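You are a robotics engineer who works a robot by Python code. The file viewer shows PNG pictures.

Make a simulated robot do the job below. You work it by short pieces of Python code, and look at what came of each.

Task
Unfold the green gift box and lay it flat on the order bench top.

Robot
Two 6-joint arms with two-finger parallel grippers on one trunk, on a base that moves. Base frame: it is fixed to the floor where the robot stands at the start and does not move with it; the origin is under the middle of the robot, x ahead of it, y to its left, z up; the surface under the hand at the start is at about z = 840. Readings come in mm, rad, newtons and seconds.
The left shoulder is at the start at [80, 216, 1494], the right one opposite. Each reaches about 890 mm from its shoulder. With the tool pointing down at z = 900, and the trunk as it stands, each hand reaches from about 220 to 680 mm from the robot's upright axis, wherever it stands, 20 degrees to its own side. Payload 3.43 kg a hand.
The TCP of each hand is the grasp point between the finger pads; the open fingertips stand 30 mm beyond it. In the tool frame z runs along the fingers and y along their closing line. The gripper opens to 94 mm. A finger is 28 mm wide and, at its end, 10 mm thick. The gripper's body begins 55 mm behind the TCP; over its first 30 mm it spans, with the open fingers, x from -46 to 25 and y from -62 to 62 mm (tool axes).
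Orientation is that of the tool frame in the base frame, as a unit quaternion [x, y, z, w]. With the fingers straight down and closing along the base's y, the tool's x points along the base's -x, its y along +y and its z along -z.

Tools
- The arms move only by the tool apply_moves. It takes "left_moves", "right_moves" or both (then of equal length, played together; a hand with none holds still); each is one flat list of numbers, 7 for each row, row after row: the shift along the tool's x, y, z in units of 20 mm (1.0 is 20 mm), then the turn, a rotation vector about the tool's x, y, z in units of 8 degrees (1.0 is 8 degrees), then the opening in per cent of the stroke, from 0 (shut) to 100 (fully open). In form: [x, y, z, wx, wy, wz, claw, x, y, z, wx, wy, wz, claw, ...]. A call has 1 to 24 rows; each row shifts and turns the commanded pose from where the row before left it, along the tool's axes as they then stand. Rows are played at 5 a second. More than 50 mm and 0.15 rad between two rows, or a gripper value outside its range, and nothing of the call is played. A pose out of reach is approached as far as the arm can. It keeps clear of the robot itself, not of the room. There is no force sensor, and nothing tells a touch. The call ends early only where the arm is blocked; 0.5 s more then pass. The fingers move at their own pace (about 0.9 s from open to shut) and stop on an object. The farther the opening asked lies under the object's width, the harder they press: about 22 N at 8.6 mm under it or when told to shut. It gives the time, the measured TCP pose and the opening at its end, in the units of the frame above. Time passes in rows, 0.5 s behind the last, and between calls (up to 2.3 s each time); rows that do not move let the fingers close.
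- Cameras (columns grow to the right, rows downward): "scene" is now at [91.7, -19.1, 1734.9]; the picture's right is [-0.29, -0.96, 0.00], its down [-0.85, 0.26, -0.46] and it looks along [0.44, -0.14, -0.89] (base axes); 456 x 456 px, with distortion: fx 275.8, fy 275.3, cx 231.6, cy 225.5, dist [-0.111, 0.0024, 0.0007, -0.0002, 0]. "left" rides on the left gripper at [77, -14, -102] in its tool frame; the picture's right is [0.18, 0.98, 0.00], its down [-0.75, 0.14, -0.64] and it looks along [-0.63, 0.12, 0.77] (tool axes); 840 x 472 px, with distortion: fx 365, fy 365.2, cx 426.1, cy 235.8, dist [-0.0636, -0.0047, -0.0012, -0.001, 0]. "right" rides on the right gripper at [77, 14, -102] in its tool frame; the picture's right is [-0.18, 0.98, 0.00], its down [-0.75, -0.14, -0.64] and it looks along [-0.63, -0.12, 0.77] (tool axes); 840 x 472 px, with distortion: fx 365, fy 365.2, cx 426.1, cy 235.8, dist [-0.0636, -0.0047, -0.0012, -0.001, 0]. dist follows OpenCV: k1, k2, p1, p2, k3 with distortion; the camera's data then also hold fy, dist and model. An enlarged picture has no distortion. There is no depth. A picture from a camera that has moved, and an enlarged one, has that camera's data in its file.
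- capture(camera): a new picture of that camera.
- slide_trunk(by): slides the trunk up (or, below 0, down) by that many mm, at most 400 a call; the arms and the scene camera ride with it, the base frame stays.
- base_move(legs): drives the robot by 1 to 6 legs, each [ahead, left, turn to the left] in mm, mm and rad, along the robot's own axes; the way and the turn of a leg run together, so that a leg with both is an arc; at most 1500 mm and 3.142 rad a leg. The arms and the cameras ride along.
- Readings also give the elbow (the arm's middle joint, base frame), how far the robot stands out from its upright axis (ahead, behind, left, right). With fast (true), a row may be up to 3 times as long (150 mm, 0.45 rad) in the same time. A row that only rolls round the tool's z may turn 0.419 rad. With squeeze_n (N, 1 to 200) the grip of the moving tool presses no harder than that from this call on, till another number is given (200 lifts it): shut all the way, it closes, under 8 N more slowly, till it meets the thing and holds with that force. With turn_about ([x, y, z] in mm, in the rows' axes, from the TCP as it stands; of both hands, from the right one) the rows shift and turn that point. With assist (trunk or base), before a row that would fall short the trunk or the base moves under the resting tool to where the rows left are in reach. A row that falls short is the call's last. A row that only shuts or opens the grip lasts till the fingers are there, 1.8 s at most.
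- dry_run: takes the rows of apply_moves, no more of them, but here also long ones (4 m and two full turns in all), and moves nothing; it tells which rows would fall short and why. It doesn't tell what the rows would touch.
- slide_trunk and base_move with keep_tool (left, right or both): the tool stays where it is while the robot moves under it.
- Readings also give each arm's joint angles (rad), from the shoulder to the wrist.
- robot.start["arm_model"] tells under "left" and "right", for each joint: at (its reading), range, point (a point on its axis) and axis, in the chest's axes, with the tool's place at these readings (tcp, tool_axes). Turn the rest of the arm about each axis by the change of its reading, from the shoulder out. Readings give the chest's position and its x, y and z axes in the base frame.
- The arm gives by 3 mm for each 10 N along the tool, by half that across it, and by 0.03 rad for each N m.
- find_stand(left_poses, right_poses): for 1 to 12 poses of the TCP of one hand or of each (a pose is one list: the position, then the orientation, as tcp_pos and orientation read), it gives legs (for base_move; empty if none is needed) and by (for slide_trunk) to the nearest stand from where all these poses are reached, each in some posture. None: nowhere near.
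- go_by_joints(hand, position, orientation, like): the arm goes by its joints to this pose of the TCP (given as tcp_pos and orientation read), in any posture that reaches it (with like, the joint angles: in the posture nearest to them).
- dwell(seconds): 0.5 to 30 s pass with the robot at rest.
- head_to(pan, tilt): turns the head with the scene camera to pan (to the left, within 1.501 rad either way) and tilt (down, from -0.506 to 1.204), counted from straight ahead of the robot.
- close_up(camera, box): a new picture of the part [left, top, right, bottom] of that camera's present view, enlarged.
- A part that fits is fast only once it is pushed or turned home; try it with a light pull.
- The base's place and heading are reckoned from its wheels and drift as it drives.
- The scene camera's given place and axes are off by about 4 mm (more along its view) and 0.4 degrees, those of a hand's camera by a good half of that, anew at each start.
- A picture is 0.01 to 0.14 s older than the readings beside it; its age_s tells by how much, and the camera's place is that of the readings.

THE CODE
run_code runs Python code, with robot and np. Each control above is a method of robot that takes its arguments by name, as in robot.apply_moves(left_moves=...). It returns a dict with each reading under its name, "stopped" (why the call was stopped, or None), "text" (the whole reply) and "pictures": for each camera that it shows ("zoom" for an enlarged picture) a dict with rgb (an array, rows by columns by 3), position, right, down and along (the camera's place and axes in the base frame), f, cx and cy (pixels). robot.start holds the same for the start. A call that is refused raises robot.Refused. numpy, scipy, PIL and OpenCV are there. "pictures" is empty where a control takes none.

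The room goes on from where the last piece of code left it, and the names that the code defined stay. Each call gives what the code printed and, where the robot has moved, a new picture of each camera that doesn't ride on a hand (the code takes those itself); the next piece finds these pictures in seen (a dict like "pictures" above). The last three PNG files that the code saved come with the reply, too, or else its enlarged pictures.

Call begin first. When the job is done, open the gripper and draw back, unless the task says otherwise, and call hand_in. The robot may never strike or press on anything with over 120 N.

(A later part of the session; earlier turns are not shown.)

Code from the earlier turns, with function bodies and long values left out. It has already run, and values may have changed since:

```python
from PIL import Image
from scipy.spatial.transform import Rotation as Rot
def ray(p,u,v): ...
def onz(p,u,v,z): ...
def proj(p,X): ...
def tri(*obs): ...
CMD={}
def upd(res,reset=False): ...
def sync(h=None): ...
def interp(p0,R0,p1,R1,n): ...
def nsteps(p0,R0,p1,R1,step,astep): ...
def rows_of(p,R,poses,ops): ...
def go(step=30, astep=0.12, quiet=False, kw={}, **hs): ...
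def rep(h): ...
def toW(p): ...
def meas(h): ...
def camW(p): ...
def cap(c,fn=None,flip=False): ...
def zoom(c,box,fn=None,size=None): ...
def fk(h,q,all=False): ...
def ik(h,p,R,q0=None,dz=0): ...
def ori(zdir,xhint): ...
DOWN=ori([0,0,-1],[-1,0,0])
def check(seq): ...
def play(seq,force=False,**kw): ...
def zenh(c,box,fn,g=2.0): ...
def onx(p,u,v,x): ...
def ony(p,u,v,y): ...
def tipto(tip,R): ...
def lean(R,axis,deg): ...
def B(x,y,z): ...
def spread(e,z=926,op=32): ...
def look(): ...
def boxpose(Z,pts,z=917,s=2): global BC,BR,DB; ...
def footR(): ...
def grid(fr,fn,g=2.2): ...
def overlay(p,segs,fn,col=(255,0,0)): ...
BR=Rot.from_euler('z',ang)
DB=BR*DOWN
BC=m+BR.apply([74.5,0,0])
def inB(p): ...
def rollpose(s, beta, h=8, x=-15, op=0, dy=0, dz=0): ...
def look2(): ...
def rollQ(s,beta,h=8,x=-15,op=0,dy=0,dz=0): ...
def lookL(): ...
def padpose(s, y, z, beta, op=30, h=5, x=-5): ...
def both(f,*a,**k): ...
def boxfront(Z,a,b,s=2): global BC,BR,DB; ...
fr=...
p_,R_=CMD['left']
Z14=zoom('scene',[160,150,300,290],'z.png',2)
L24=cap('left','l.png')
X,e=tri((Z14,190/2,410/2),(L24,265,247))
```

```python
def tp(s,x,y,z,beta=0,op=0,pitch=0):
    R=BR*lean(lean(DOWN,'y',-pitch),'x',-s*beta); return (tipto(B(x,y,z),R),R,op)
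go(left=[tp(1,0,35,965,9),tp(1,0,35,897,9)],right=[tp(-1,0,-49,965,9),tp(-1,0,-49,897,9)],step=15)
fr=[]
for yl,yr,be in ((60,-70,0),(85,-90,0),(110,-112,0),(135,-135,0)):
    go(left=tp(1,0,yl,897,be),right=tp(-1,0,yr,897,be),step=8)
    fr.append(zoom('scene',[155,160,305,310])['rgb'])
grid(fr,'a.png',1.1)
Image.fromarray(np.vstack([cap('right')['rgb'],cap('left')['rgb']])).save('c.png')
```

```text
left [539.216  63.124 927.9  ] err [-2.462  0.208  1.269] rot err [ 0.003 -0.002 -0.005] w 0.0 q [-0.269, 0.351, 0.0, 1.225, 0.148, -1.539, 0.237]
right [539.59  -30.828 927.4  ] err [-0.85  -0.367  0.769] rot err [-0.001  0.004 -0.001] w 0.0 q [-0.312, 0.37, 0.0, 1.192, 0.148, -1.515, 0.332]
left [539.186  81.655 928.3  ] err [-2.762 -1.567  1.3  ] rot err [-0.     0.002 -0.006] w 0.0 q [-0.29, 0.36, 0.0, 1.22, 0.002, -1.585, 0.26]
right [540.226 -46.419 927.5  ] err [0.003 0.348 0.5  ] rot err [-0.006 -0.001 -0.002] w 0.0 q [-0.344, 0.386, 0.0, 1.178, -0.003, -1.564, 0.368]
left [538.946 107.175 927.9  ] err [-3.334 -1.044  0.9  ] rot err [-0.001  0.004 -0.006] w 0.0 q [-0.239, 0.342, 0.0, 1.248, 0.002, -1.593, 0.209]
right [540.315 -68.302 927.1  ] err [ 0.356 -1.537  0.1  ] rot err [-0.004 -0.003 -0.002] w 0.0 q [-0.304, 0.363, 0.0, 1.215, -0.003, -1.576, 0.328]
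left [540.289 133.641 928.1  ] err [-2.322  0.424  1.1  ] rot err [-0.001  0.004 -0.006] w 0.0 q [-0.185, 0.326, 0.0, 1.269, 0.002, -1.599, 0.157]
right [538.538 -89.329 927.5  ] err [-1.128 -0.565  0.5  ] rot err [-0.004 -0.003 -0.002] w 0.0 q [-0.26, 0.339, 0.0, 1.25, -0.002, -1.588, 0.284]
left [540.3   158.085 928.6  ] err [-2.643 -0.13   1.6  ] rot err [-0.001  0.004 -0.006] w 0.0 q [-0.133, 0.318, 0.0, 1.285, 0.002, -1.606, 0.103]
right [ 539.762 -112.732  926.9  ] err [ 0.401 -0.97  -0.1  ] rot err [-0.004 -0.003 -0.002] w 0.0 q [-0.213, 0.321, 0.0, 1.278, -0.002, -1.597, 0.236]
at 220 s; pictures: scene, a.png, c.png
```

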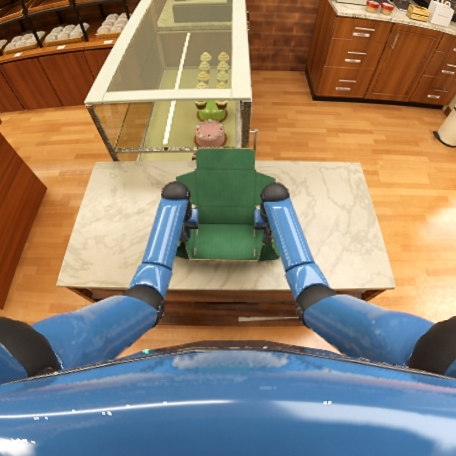

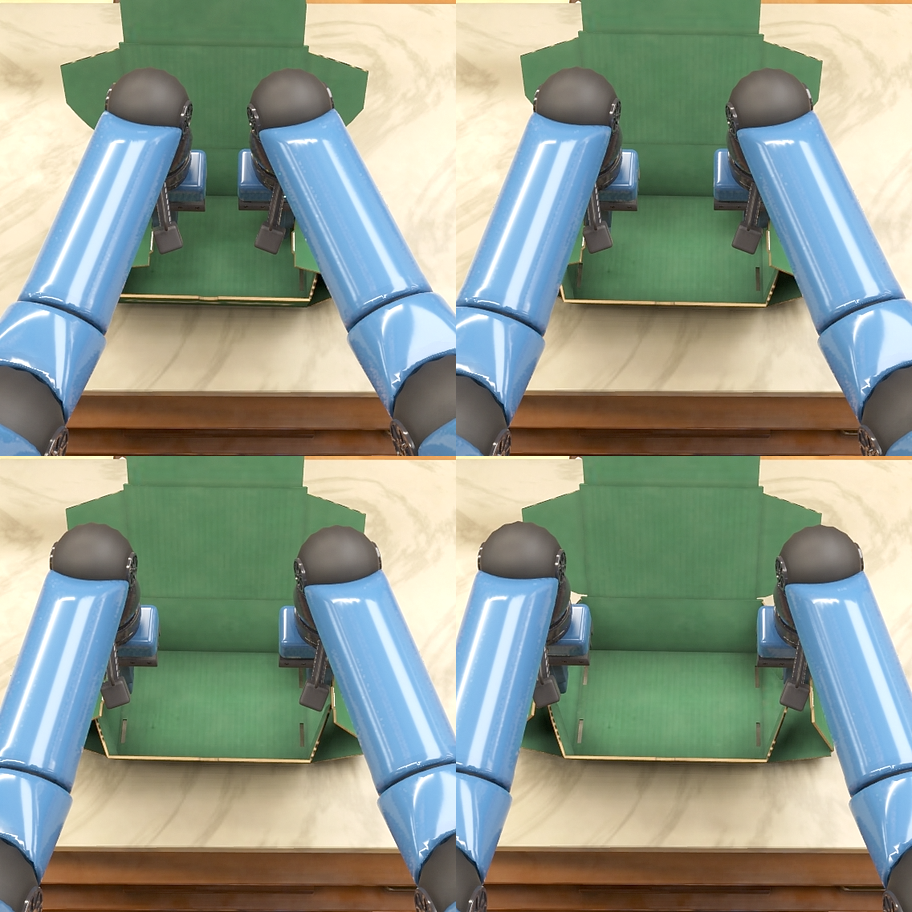

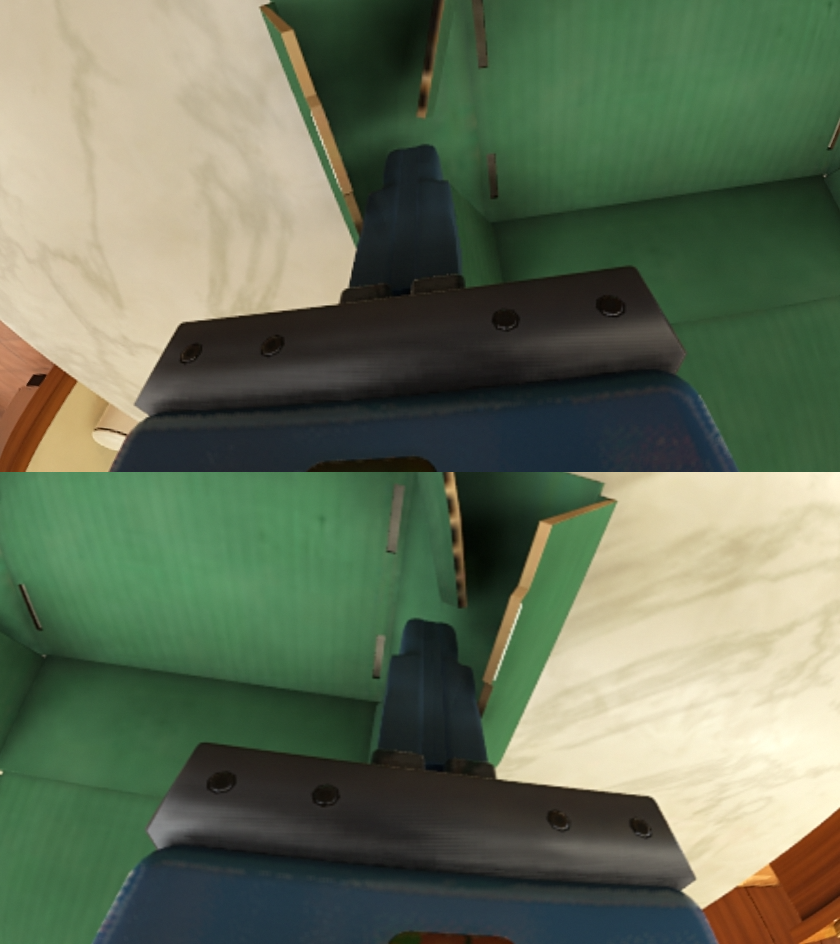

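```python
fr=[]
for y,z_ in ((160,897),(185,894),(208,885),(225,868)):
    go(left=tp(1,0,y,z_),right=tp(-1,0,-y,z_),step=8)
    fr.append(np.vstack([cap('right')['rgb'][:280],cap('left')['rgb'][:280]]))
grid(fr,'a.png',1.3)
Z15=zoom('scene',[135,130,325,320],'z.png',2)
```

```text
left [540.787 183.32  929.   ] err [-2.487  0.107  2.   ] rot err [-0.001  0.004 -0.006] w 0.0 q [-0.079, 0.311, 0.0, 1.293, 0.002, -1.609, 0.051]
right [ 537.916 -137.679  926.5  ] err [-1.114 -0.92  -0.5  ] rot err [-0.004 -0.001 -0.002] w 0.0 q [-0.159, 0.304, 0.0, 1.299, -0.002, -1.602, 0.183]
left [541.463 208.617 925.9  ] err [-2.142  0.406  1.9  ] rot err [-0.001  0.004 -0.006] w 0.0 q [-0.024, 0.311, 0.0, 1.286, 0.002, -1.6, -0.005]
right [ 538.317 -161.46   924.5  ] err [-0.381  0.297  0.5  ] rot err [-0.004 -0.001 -0.002] w 0.0 q [-0.106, 0.295, 0.0, 1.306, -0.002, -1.599, 0.131]
left [541.912 229.835 915.3  ] err [-1.999 -1.374  0.3  ] rot err [-0.003  0.004 -0.006] w 0.0 q [0.024, 0.314, 0.0, 1.251, 0.003, -1.569, -0.052]
right [ 536.788 -186.091  916.   ] err [-1.606 -1.336  1.   ] rot err [-0.004 -0.001 -0.002] w 0.0 q [-0.058, 0.29, 0.0, 1.281, -0.002, -1.571, 0.082]
left [542.671 247.89  899.6  ] err [-1.465 -0.317  1.6  ] rot err [-0.001  0.004 -0.006] w 0.0 q [0.061, 0.326, 0.0, 1.18, 0.002, -1.511, -0.091]
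right [ 536.662 -203.832  898.2  ] err [-1.506 -2.078  0.2  ] rot err [-0.004 -0.001 -0.002] w 0.0 q [-0.019, 0.291, 0.0, 1.229, -0.002, -1.52, 0.044]
at 225 s; pictures: scene, a.png, z.png
```

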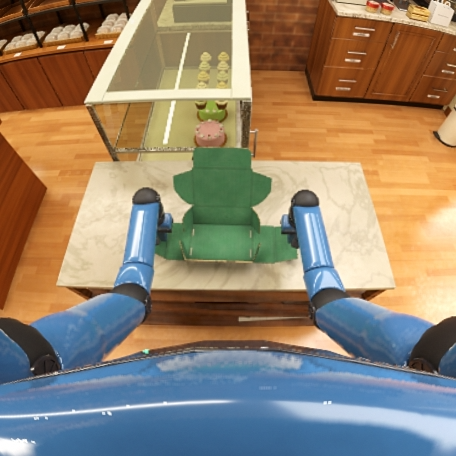

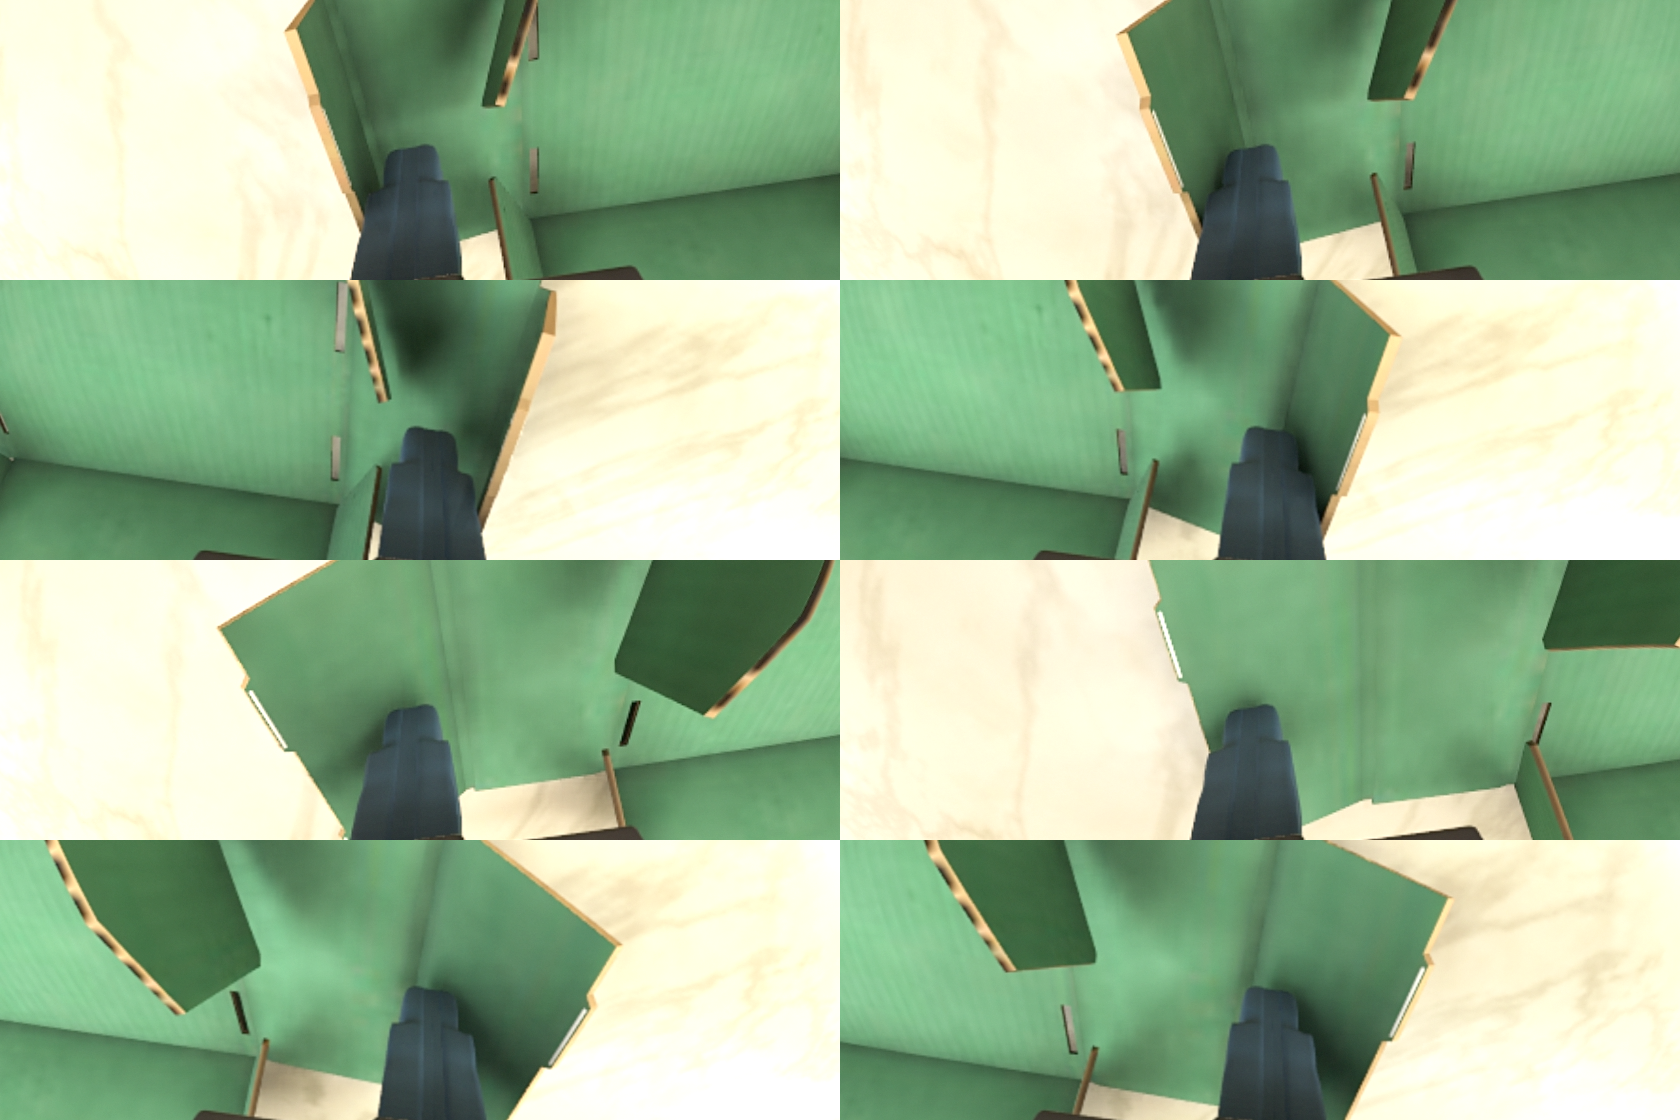

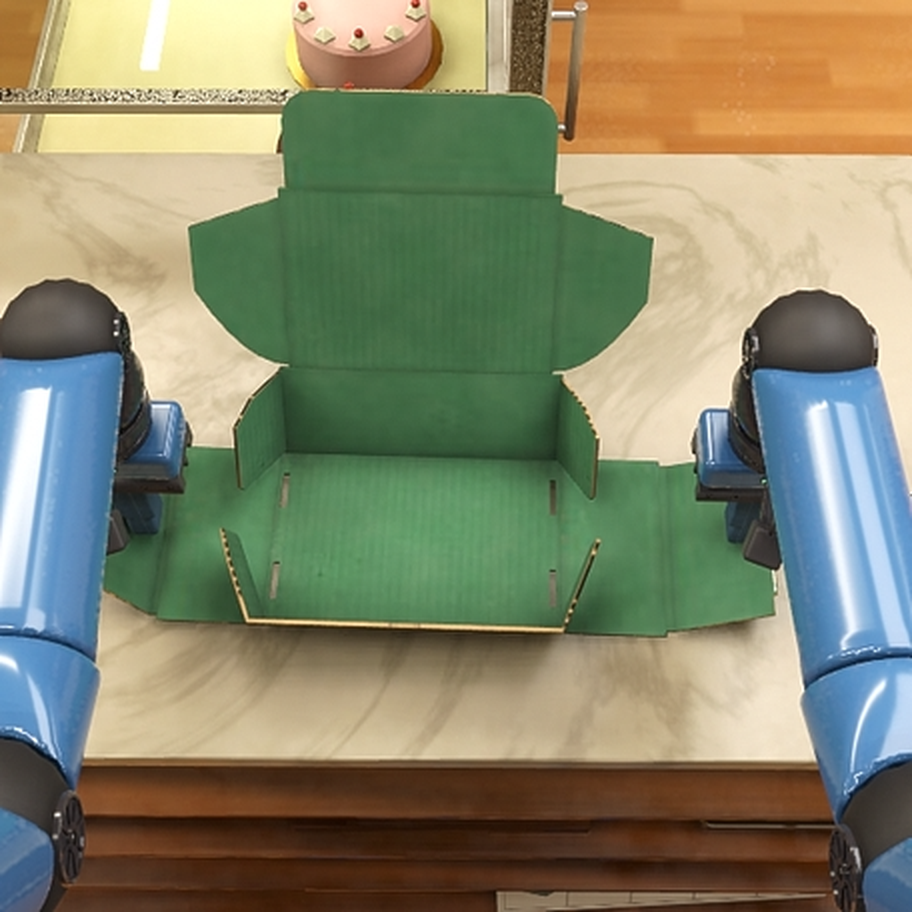

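```python
def boxslots(Z,fl,fr,bl,br,s=2):
    global BC,BR,DB
    c=[onz(Z,u/s,v/s,842) for u,v in (fl,fr,bl,br)]
    d=(c[0]-c[1])+(c[2]-c[3]); BR=Rot.from_euler('z',np.arctan2(-d[0],d[1])); BC=np.mean(c,0); BC[2]=0; DB=BR*DOWN
    print(BC,np.degrees(BR.as_rotvec()[2]),[inB(x) for x in c])
boxslots(Z15,(275,580),(553,589),(286,490),(553,498))
print(inB(meas('left')[0]),inB(meas('right')[0]))
yl=inB(meas('left')[0])[1]; yr=inB(meas('right')[0])[1]
go(left=[tp(1,0,yl+12,862),tp(1,0,235,850)],right=[tp(-1,0,yr,860),tp(-1,0,-240,850)],step=6)
go(left=tp(1,0,236,840),right=tp(-1,0,-240,840),step=4)
upd(robot.dwell(seconds=3))
Z16=zoom('scene',[135,130,325,320],'z.png',2)
```

```text
[536.645  40.283   0.   ] -1.5621795138928525 [array([-38.95 , 105.918, 842.   ]), array([ -39.091, -105.743,  842.   ]), array([ 38.95 , 105.561, 842.   ]), array([  39.091, -105.736,  842.   ])]
[  0.364 207.694 899.6  ] [   6.672 -244.023  898.2  ]
left [541.232 275.12  883.7  ] err [-1.819 -0.076  3.7  ] rot err [ 0.001  0.006 -0.009] w 0.0 q [0.117, 0.344, 0.0, 1.1, -0.002, -1.449, -0.162]
right [ 529.996 -200.246  879.4  ] err [-0.106 -0.619 -0.6  ] rot err [0.    0.    0.003] w 0.0 q [-0.026, 0.279, 0.0, 1.189, -0.003, -1.468, 0.059]
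left [540.319 277.24  872.5  ] err [-2.76   1.045  2.5  ] rot err [ 0.004  0.001 -0.009] w 0.0 q [0.119, 0.356, 0.0, 1.049, -0.003, -1.407, -0.162]
right [ 529.933 -200.057  872.7  ] err [-0.169 -0.429  2.7  ] rot err [-0.002 -0.002  0.003] w 0.0 q [-0.024, 0.288, 0.0, 1.15, -0.002, -1.436, 0.058]
at 230 s; pictures: scene, z.png
```

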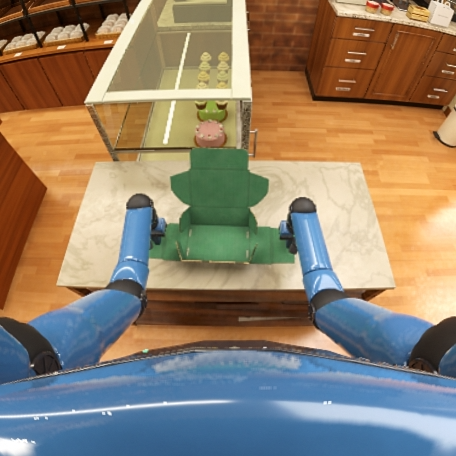

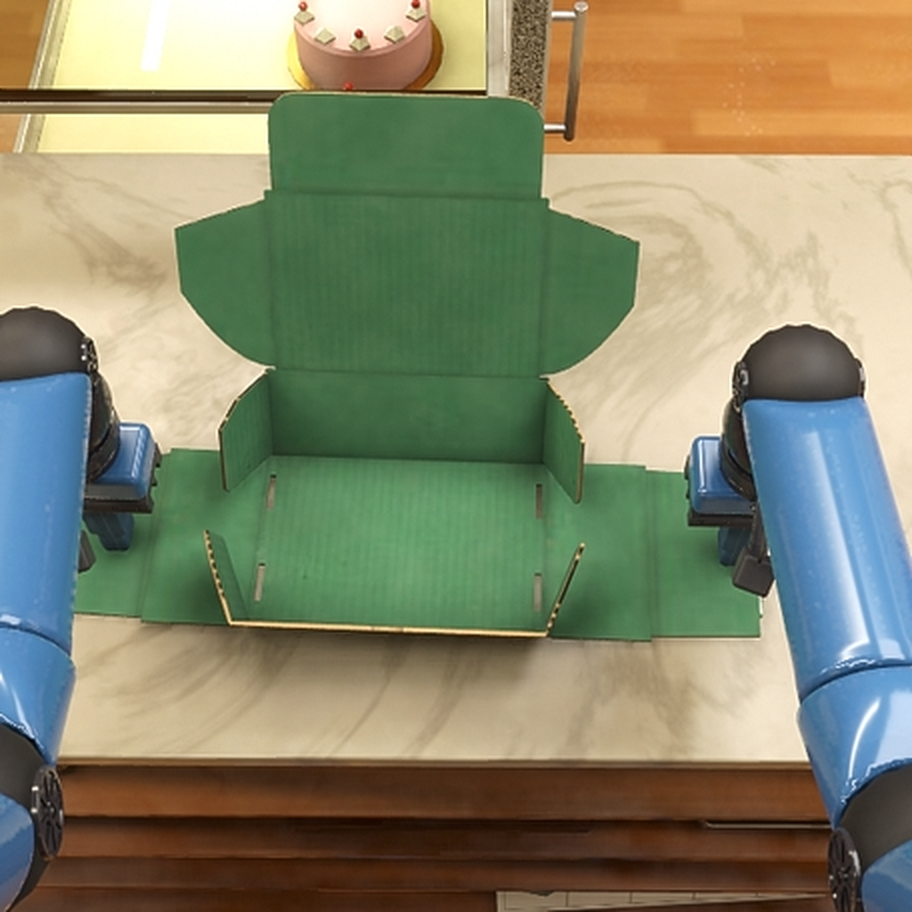

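```python
upd(robot.dwell(seconds=5))
go(left=[tp(1,0,236,870),tp(1,-20,330,940)],right=[tp(-1,0,-240,870),tp(-1,-20,-330,940)],step=15)
sync()
Z17=zoom('scene',[125,130,325,330],'z.png',2)
L25=cap('left');R25=cap('right')
Image.fromarray(np.vstack([R25['rgb'],L25['rgb']])).save('c.png')
```

```text
left [524.862 371.566 972.1  ] err [-0.787  0.861  2.1  ] rot err [ 0.002  0.002 -0.009] w 0.0 q [0.325, 0.333, 0.0, 1.398, -0.003, -1.735, -0.368]
right [ 507.262 -288.687  970.4  ] err [-0.394  0.362  0.4  ] rot err [0.    0.    0.003] w 0.0 q [0.182, 0.213, 0.0, 1.564, -0.002, -1.777, -0.148]
at 238 s; pictures: scene, z.png, c.png
```

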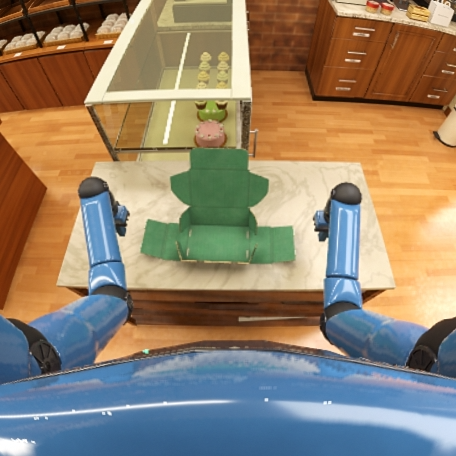

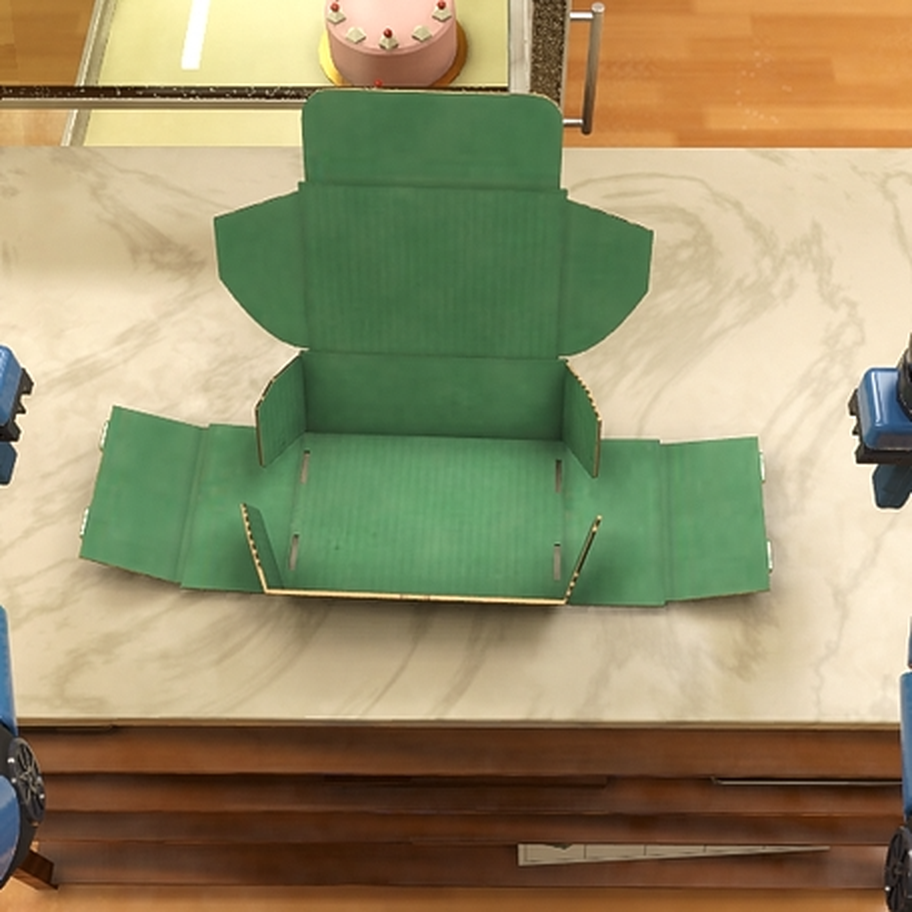

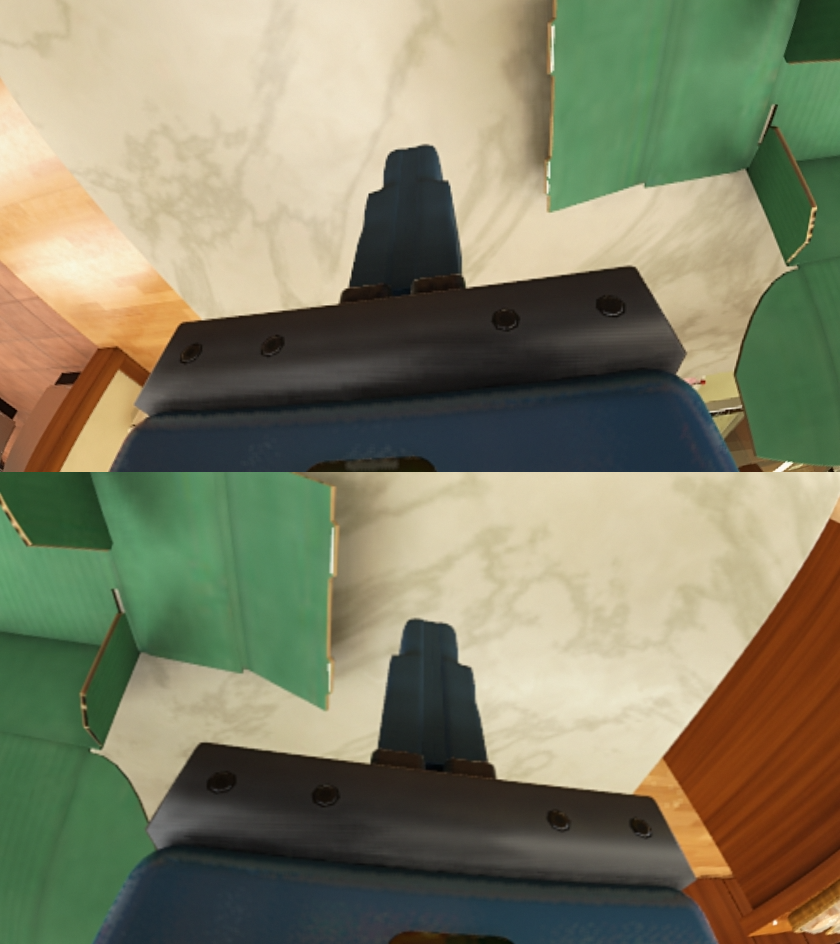

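```python
boxslots(Z17,(294,552),(557,561),(305,467),(558,475))
for n,(a_,b_,c_) in dict(Lflap=((113,406),L25,(327,237)),Rflap=((757,437),R25,(549,212)),Lout=((208,424),L25,(243,201)),Rout=((661,440),R25,(645,187))).items():
    X,e=tri((Z17,a_[0]/2,a_[1]/2),(b_,*c_)); print(n,inB(X),e)
print(inB(onz(L25,140,180,842)),inB(onz(R25,747,168,842)))
```

```text
[534.452  51.87    0.   ] -1.6709573269789635 [array([-38.845, 105.957, 842.   ]), array([ -39.   , -105.715,  842.   ]), array([ 38.845, 105.694, 842.   ]), array([  39.   , -105.935,  842.   ])]
Lflap [ 73.229 264.959 879.456] [2.905542249123433, 2.905542249123509]
Rflap [  69.209 -269.389  866.636] [1.6687389231614536, 1.6687389231613583]
Lout [ 79.934 193.787 843.458] [3.065159170607921, 3.0651591706078074]
Rout [  74.613 -192.615  846.549] [1.3238729078540705, 1.323872907853851]
[ 78.6   114.731 842.   ] [  75.157 -111.287  842.   ]
at 238 s; pictures: none, as the robot has not moved
```

```python
print([inB(onz(Z17,u/2,v/2,912)) for u,v in [(266,591),(566,603),(303,351),(563,358)]])
print([inB(onz(Z17,u/2,v/2,925)) for u,v in [(243,504),(599,517),(257,405),(599,420)]])
def earpath(s,f,gam,psis,r=48,zt=866,pitch=0):
    # s side (+1 left), f=-1 front / +1 back
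    g=np.radians(gam); u=np.array([f*np.sin(g),0,np.cos(g)]); n=np.array([-f*np.cos(g),0,np.sin(g)]); o=np.array([0,s,0.])
    base=np.array([f*74,s*111,842.]); out=[]
    for ps in np.radians(psis):
        e=np.cos(ps)*o+np.sin(ps)*n; m=-np.sin(ps)*o+np.cos(ps)*n
        P=base+r*e; P=P+u*(zt-P[2])/u[2]
        mh=np.array([m[0],m[1],0]); mh/=np.linalg.norm(mh)
        c=P+np.array([13*np.tanh(4*mh[0]),8*np.tanh(4*mh[1]),0])+mh*1.2
        out.append(tp(s,c[0],c[1],zt,0,0,pitch))
    return out
ep=earpath(-1,-1,18,[95,70,50,30,10,-5,-22]); print([inB(e[0]) for e in ep])
go(left=[tp(1,-20,330,975),tp(1,0,30,975),tp(1,0,30,852)],right=[tp(-1,-20,-330,975),tp(-1,-18,-92,975),tp(-1,-18,-92,940)],step=25)
go(left=tp(1,0,30,838),right=tp(-1,-18,-92,866),step=12)
go(right=ep[1:],step=7)
upd(robot.dwell(seconds=1))
Z18=zoom('scene',[200,210,320,330],'z.png',2)
R26=cap('right','r.png')
```

```text
[array([-101.529,  109.525,  912.   ]), array([-102.892, -109.232,  912.   ]), array([108.617, 105.939, 912.   ]), array([ 109.53 , -105.903,  912.   ])]
[array([-38.02 , 132.769, 925.   ]), array([ -39.095, -132.704,  925.   ]), array([ 48.313, 133.562, 925.   ]), array([  44.456, -133.476,  925.   ])]
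[array([-35.78 , -97.626, 896.   ]), array([ -22.749, -118.291,  896.   ]), array([ -29.563, -132.947,  896.   ]), array([ -42.565, -144.194,  896.   ]), array([ -58.864, -153.072,  896.   ]), array([ -72.011, -161.734,  896.   ]), array([ -86.617, -163.303,  896.   ])]
left [534.25   80.019 882.4  ] err [-1.077 -1.838  0.4  ] rot err [ 0.003 -0.004  0.001] w 0.0 q [-0.3, 0.374, 0.0, 1.054, -0.003, -1.424, 0.265]
right [516.17  -41.223 969.1  ] err [ 2.393 -1.656 -0.9  ] rot err [-0.     0.002 -0.005] w 0.0 q [-0.375, 0.316, 0.0, 1.417, -0.002, -1.735, 0.415]
left [535.483  80.112 873.2  ] err [ 0.156 -1.745  5.2  ] rot err [ 0.    -0.002  0.001] w 0.0 q [-0.298, 0.389, 0.0, 0.998, -0.002, -1.384, 0.262]
right [516.109 -40.4   896.6  ] err [ 2.331 -0.834  0.6  ] rot err [-0.002 -0.002 -0.005] w 0.0 q [-0.375, 0.339, 0.0, 1.15, -0.002, -1.489, 0.417]
right [ 446.418 -109.216  896.6  ] err [ 3.307 -0.378  0.6  ] rot err [-0.001 -0.006 -0.005] w 0.0 q [-0.274, 0.065, 0.0, 1.518, -0.003, -1.58, 0.318]
at 250 s; pictures: scene, z.png, r.png
```

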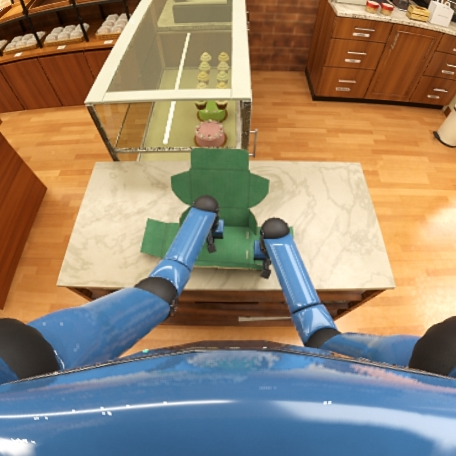

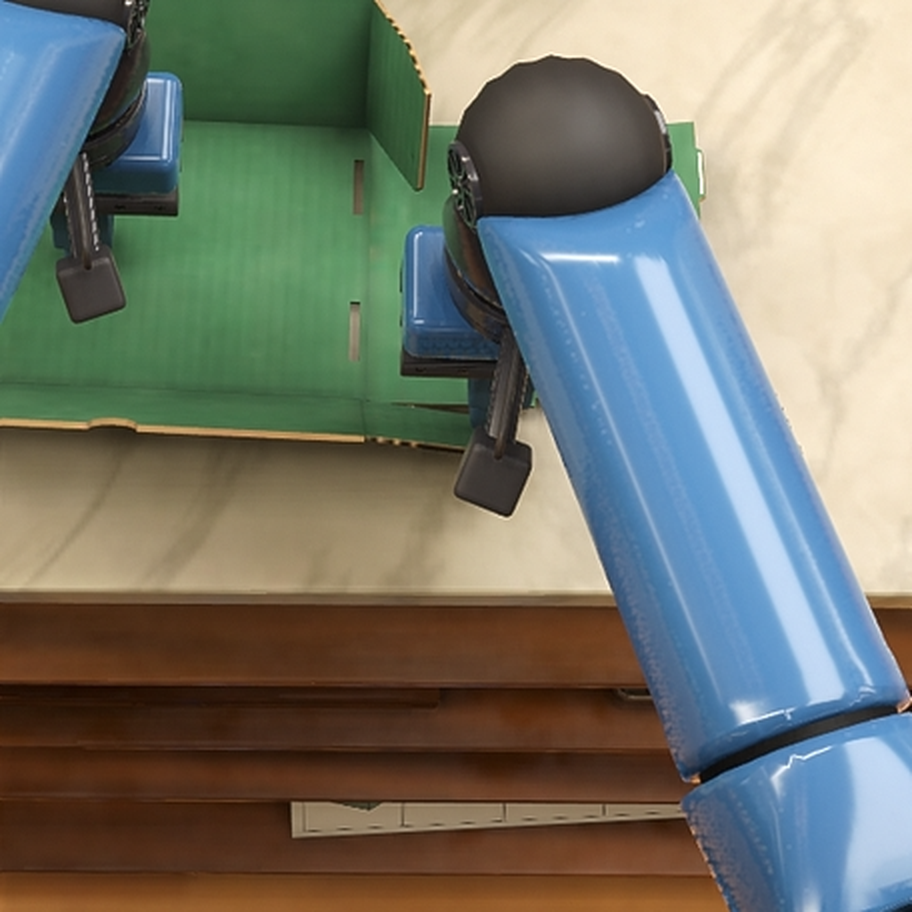

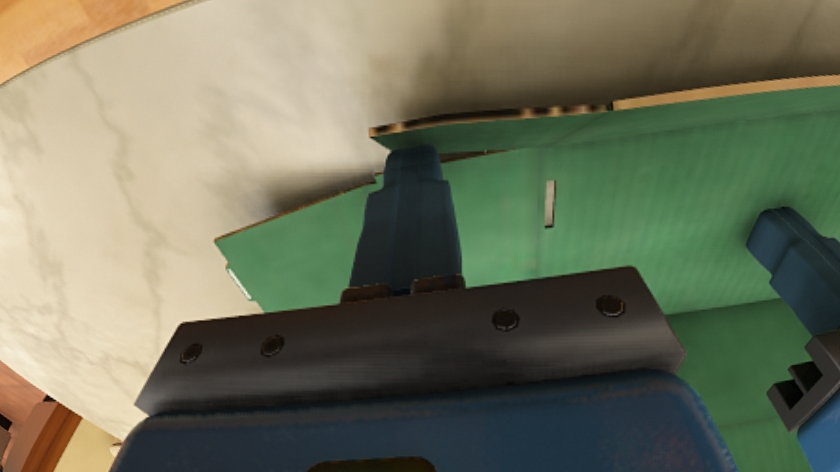

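```python
def onplane(p,u,v,P0,n):
    o,d=ray(p,u,v); return o+d*((P0-o)@n)/(d@n)
X,e=tri((Z18,365/2,440/2),(R26,613,108)); print('wall top corner loaded',inB(X),e)
go(right=[tp(-1,-60,-160,868),tp(-1,-60,-160,935),tp(-1,-70,-200,945)],step=12)
upd(robot.dwell(seconds=1))
R27=cap('right','r.png'); Z19=zoom('scene',[200,210,320,330],'z.png',2)
```

```text
wall top corner loaded [-119.011 -107.624  905.653] [1.7752184467711443, 1.7752184467712604]
right [ 460.204 -146.365  975.5  ] err [ 1.554 -0.361  0.5  ] rot err [ 0.002 -0.002 -0.002] w 0.0 q [-0.171, 0.087, 0.0, 1.74, 0.0, -1.827, 0.211]
at 254 s; pictures: scene, r.png, z.png
```

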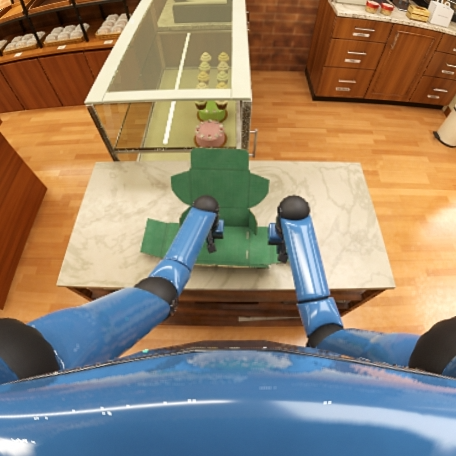

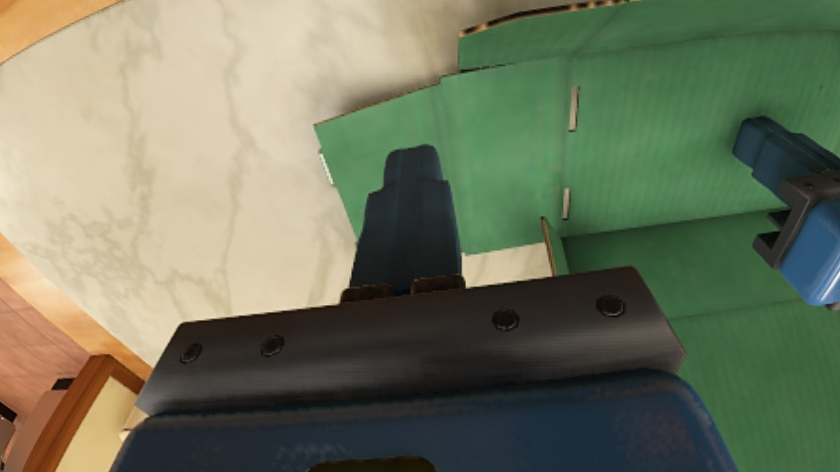

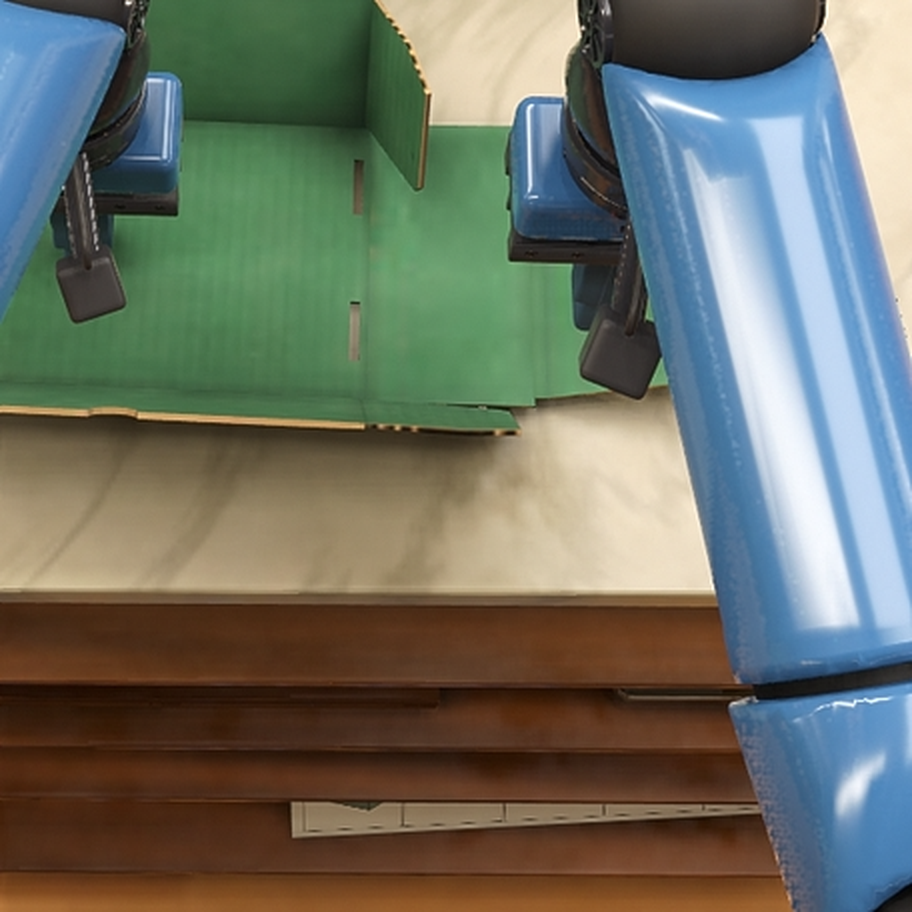

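```python
P=[]
for a_,b_ in [((520,433),(459,35)),((512,409),(460,72)),((365,427),(628,2))]:
    X,e=tri((Z19,a_[0]/2,a_[1]/2),(R27,*b_)); print(inB(X),e); P.append(inB(X))
gam=np.degrees(np.arctan2(-(P[2][0]+74),P[2][2]-842)); print('gam',gam)
n=np.array([np.cos(np.radians(gam)),0,np.sin(np.radians(gam))]); print([(p-[-74,0,842])@n for p in P])
ep=earpath(-1,1,27,[70,50,30,10,-5,-18],pitch=35); print([inB(e[0]+e[1].apply([0,0,30])) for e in ep])
for e in ep: print(ik('right',e[0],e[1]))
```

```text
[-104.045 -177.278  878.202] [0.8210109680293995, 0.8210109680294739]
[ -76.414 -178.42   840.502] [2.0522867299331726, 2.052286729933257]
[-112.224 -106.639  904.357] [2.228035854405153, 2.2280358544052206]
gam 31.50786521229889
[np.float64(-6.695812713987198), np.float64(-2.8408732889833352), np.float64(-7.45983245609704e-16)]
[array([  24.267, -118.283,  866.   ]), array([  31.456, -132.919,  866.   ]), array([  45.317, -144.12 ,  866.   ]), array([  62.707, -152.832,  866.   ]), array([  76.739, -161.912,  866.   ]), array([  88.763, -164.092,  866.   ])]
(array([-0.41 ,  0.069,  0.   ,  1.376, -0.32 , -0.908,  0.577]), np.float64(6.130952852256735e-13))
(array([-0.366,  0.071,  0.   ,  1.374, -0.293, -0.895,  0.524]), np.float64(2.8922415356158064e-13))
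(array([-0.325,  0.096,  0.   ,  1.343, -0.267, -0.878,  0.475]), np.float64(2.648115308363317e-13))
(array([-0.289,  0.136,  0.   ,  1.293, -0.245, -0.859,  0.433]), np.float64(3.7836086625202467e-13))
(array([-0.257,  0.168,  0.   ,  1.251, -0.225, -0.843,  0.395]), np.float64(2.8648414066205624e-13))
(array([-0.243,  0.202,  0.   ,  1.205, -0.217, -0.829,  0.381]), np.float64(1.7595959596152078e-12))
at 254 s; pictures: none, as the robot has not moved
```

```python
ep=earpath(-1,1,27,[70,50,30,10,-5,-18],pitch=20)
go(right=[tp(-1,18,-100,945,0,0,20),tp(-1,18,-100,866,0,0,20)],step=20)
go(right=ep,step=7)
R28=cap('right','r.png'); Z20=zoom('scene',[190,160,310,280],'z.png',2)
go(right=[tp(-1,55,-160,868,0,0,20),tp(-1,20,-200,935,0,0,0)],step=12)
R29=cap('right','r2.png')
```

```text
right [539.874 -49.17  894.4  ] err [ 0.601 -0.856  0.209] rot err [-0.002 -0.003 -0.007] w 0.0 q [-0.401, 0.202, 0.0, 1.297, -0.164, -1.187, 0.485]
right [ 608.663 -115.92   893.8  ] err [ 0.527 -1.478 -0.391] rot err [-0.    -0.002 -0.006] w 0.0 q [-0.211, 0.351, 0.0, 1.086, -0.099, -1.1, 0.286]
right [ 549.026 -150.221  964.6  ] err [ 0.414 -1.592 -0.4  ] rot err [ 0.002 -0.002 -0.005] w 0.0 q [-0.129, 0.33, 0.0, 1.381, 0.003, -1.707, 0.173]
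at 262 s; pictures: scene, r.png, z.png, r2.png
```

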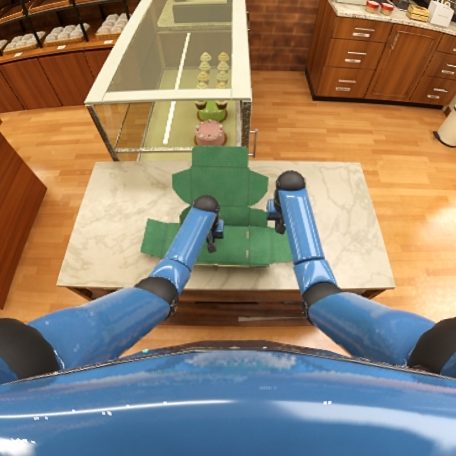

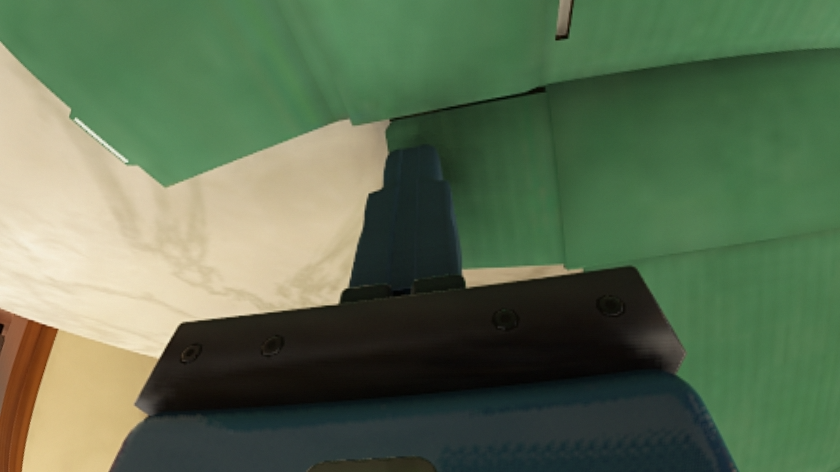

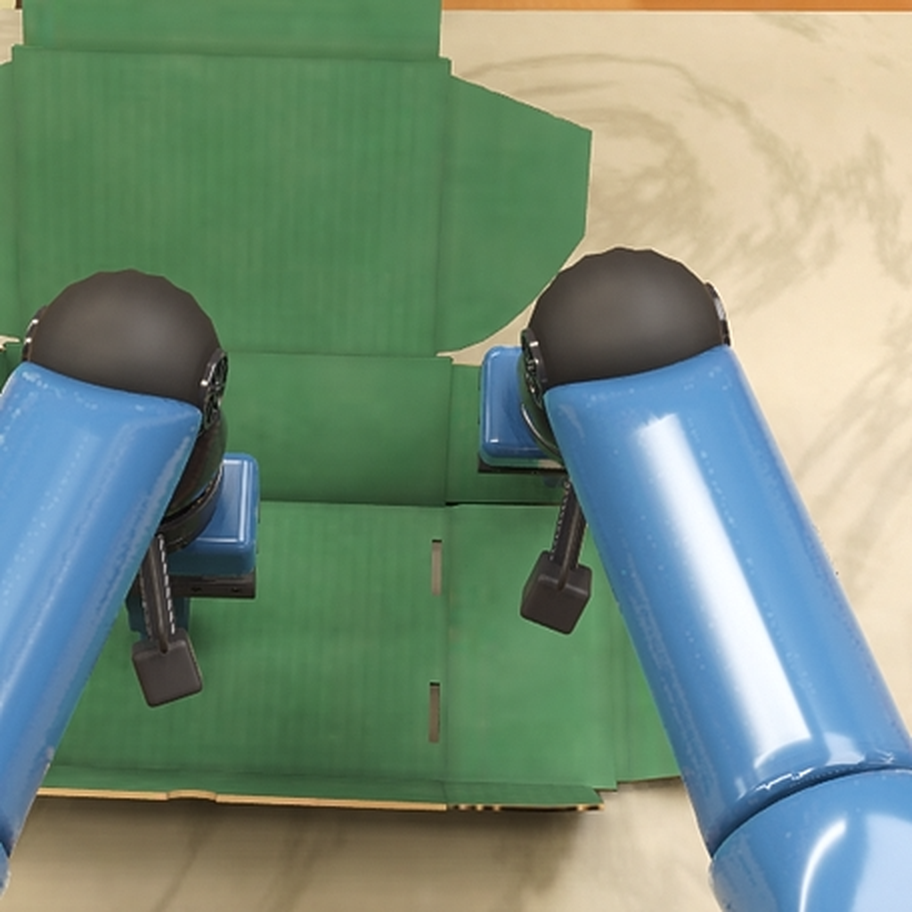

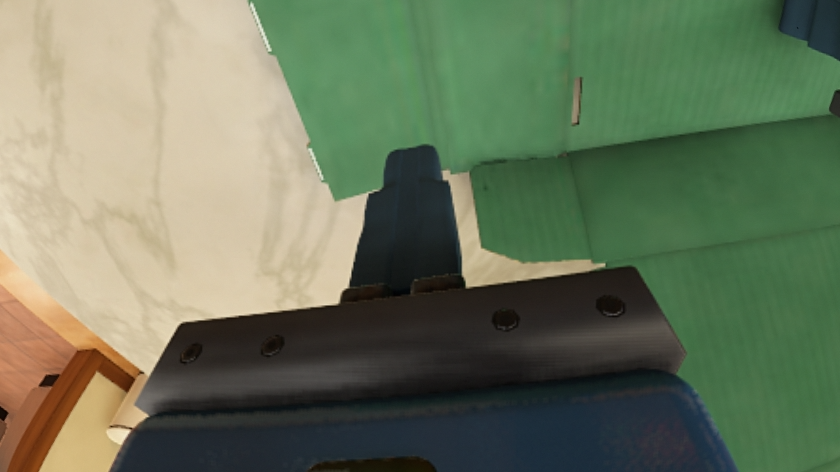

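```python
go(left=[tp(1,0,30,870),tp(1,0,30,975),tp(1,-10,250,975)],right=[tp(-1,-10,-260,965)],step=25)
sync()
Z21=zoom('scene',[135,130,315,310],'z.png',2)
L30=cap('left');R30=cap('right')
Image.fromarray(np.vstack([R30['rgb'],L30['rgb']])).save('c.png')
```

```text
left [ 530.492  300.216 1005.3  ] err [-1.254 -1.84   0.3  ] rot err [ 0.002 -0.002  0.001] w 0.0 q [0.175, 0.304, 0.0, 1.548, -0.002, -1.85, -0.211]
right [ 517.239 -207.845  994.7  ] err [ 0.364 -0.117 -0.3  ] rot err [ 0.002 -0.002 -0.005] w 0.0 q [-0.005, 0.232, 0.0, 1.614, 0.003, -1.843, 0.049]
at 267 s; pictures: scene, z.png, c.png
```

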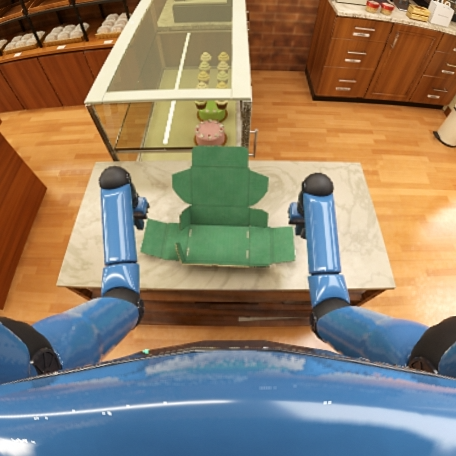

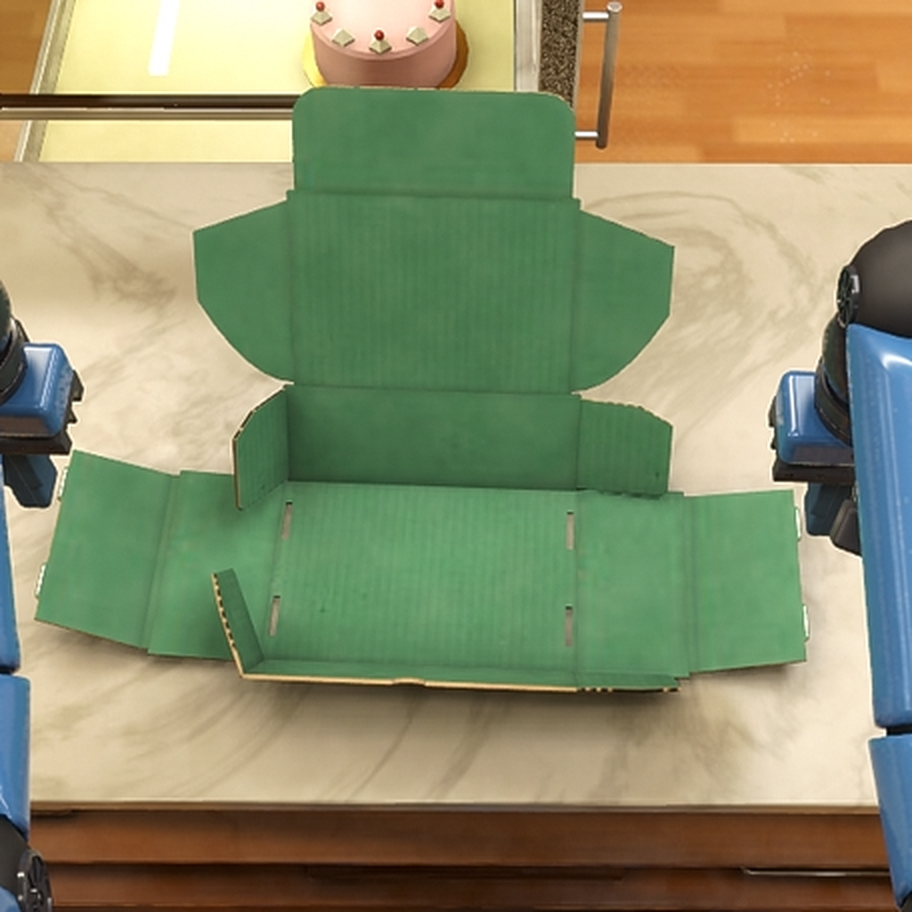

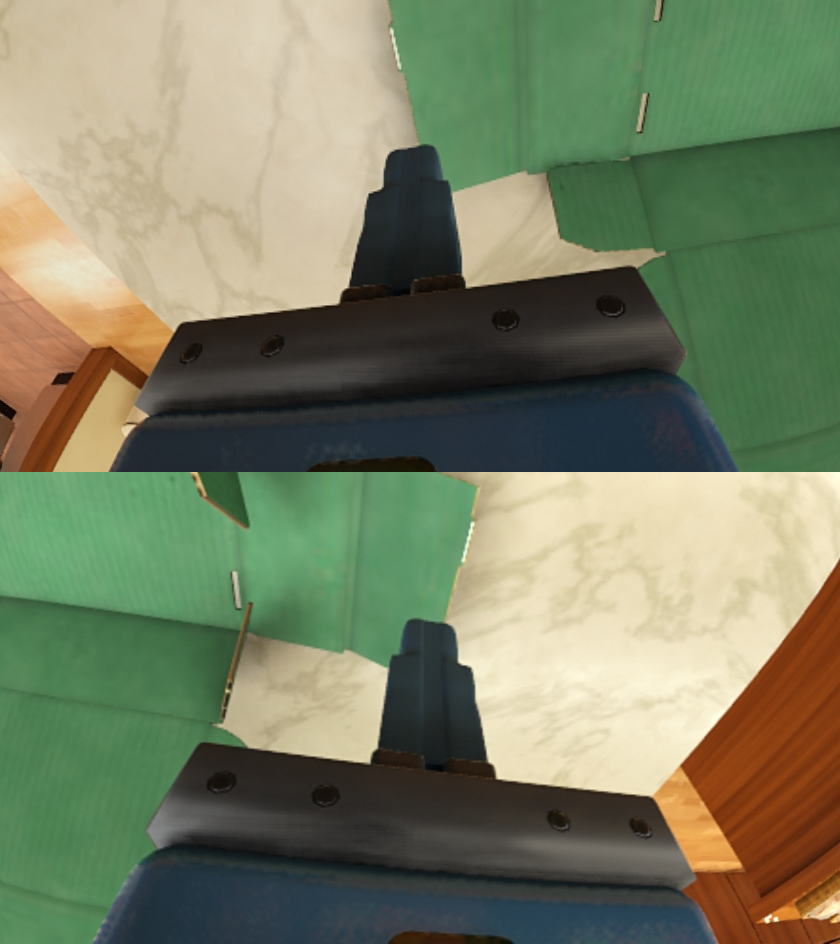

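```python
boxslots(Z21,(275,616),(569,626),(287,520),(570,530))
P=[]
for a_,b_ in [((672,425),(560,238)),((667,493),(547,172)),((580,396),(655,249)),((577,491),(630,158))]:
    X,e=tri((Z21,a_[0]/2,a_[1]/2),(R30,*b_)); print(inB(X),e); P.append(inB(X))
u=P[2]-P[3]; gamB=np.degrees(np.arctan2(u[0],u[2])); n=np.array([-u[2],0,u[0]]); n/=np.linalg.norm(n); print(gamB,[(p-P[3])@n for p in P])
go(right=[tp(-1,0,-30,975),tp(-1,0,-30,852)],left=[tp(1,-12,95,975),tp(1,-12,95,950)],step=25)
go(right=tp(-1,0,-30,838),left=tp(1,-30,95,866),step=12)
ep=earpath(1,-1,32,[70,50,30,10,-5,-17])
go(left=ep,step=7)
L31=cap('left','l.png')
go(left=[tp(1,-60,160,868),tp(1,-60,160,940),tp(1,-60,200,955)],step=12)
L32=cap('left','l2.png'); Z22=zoom('scene',[135,190,255,310],'z.png',2)
```

```text
[534.115  51.573   0.   ] -1.7731348275433594 [array([-39.211, 105.713, 842.   ]), array([ -38.9  , -105.789,  842.   ]), array([ 39.211, 105.877, 842.   ]), array([  38.9  , -105.802,  842.   ])]
[ 107.286 -179.122  887.277] [1.6004325875581742, 1.6004325875581469]
[  74.331 -179.017  844.142] [1.9199909509795827, 1.9199909509795638]
[ 122.571 -110.074  898.543] [1.2659661872166856, 1.265966187216791]
[  76.693 -111.237  838.701] [2.0469454960902946, 2.046945496090446]
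37.47572265158374 [np.float64(5.276047317330614), np.float64(5.18462760911364), np.float64(1.7106475179820022e-15), np.float64(0.0)]
right [532.313  21.331 882.4  ] err [-0.874 -0.257  0.4  ] rot err [-0.     0.002  0.001] w 0.0 q [-0.473, 0.504, 0.0, 0.843, -0.002, -1.349, 0.513]
left [525.671 147.233 979.3  ] err [ 0.611  0.334 -0.7  ] rot err [ 0.002 -0.002  0.003] w 0.0 q [-0.162, 0.276, 0.0, 1.508, -0.002, -1.78, 0.124]
right [533.514  21.202 873.4  ] err [ 0.328 -0.386  5.4  ] rot err [-0.002  0.002  0.001] w 0.0 q [-0.473, 0.532, 0.0, 0.759, -0.002, -1.297, 0.513]
left [508.154 148.592 896.2  ] err [1.086 1.135 0.2  ] rot err [ 0.001 -0.004  0.003] w 0.0 q [-0.166, 0.234, 0.0, 1.3, -0.002, -1.532, 0.129]
left [449.838 218.39  898.6  ] err [ 2.025 -0.248  2.6  ] rot err [ 0.001 -0.006  0.001] w 0.0 q [-0.003, 0.044, 0.0, 1.545, 0.0, -1.583, -0.035]
left [480.194 253.944 986.4  ] err [-0.138  0.61   1.4  ] rot err [ 0.001 -0.004  0.005] w 0.0 q [0.084, 0.145, 0.0, 1.7, 0.0, -1.843, -0.12]
at 280 s; pictures: scene, l.png, l2.png, z.png
```

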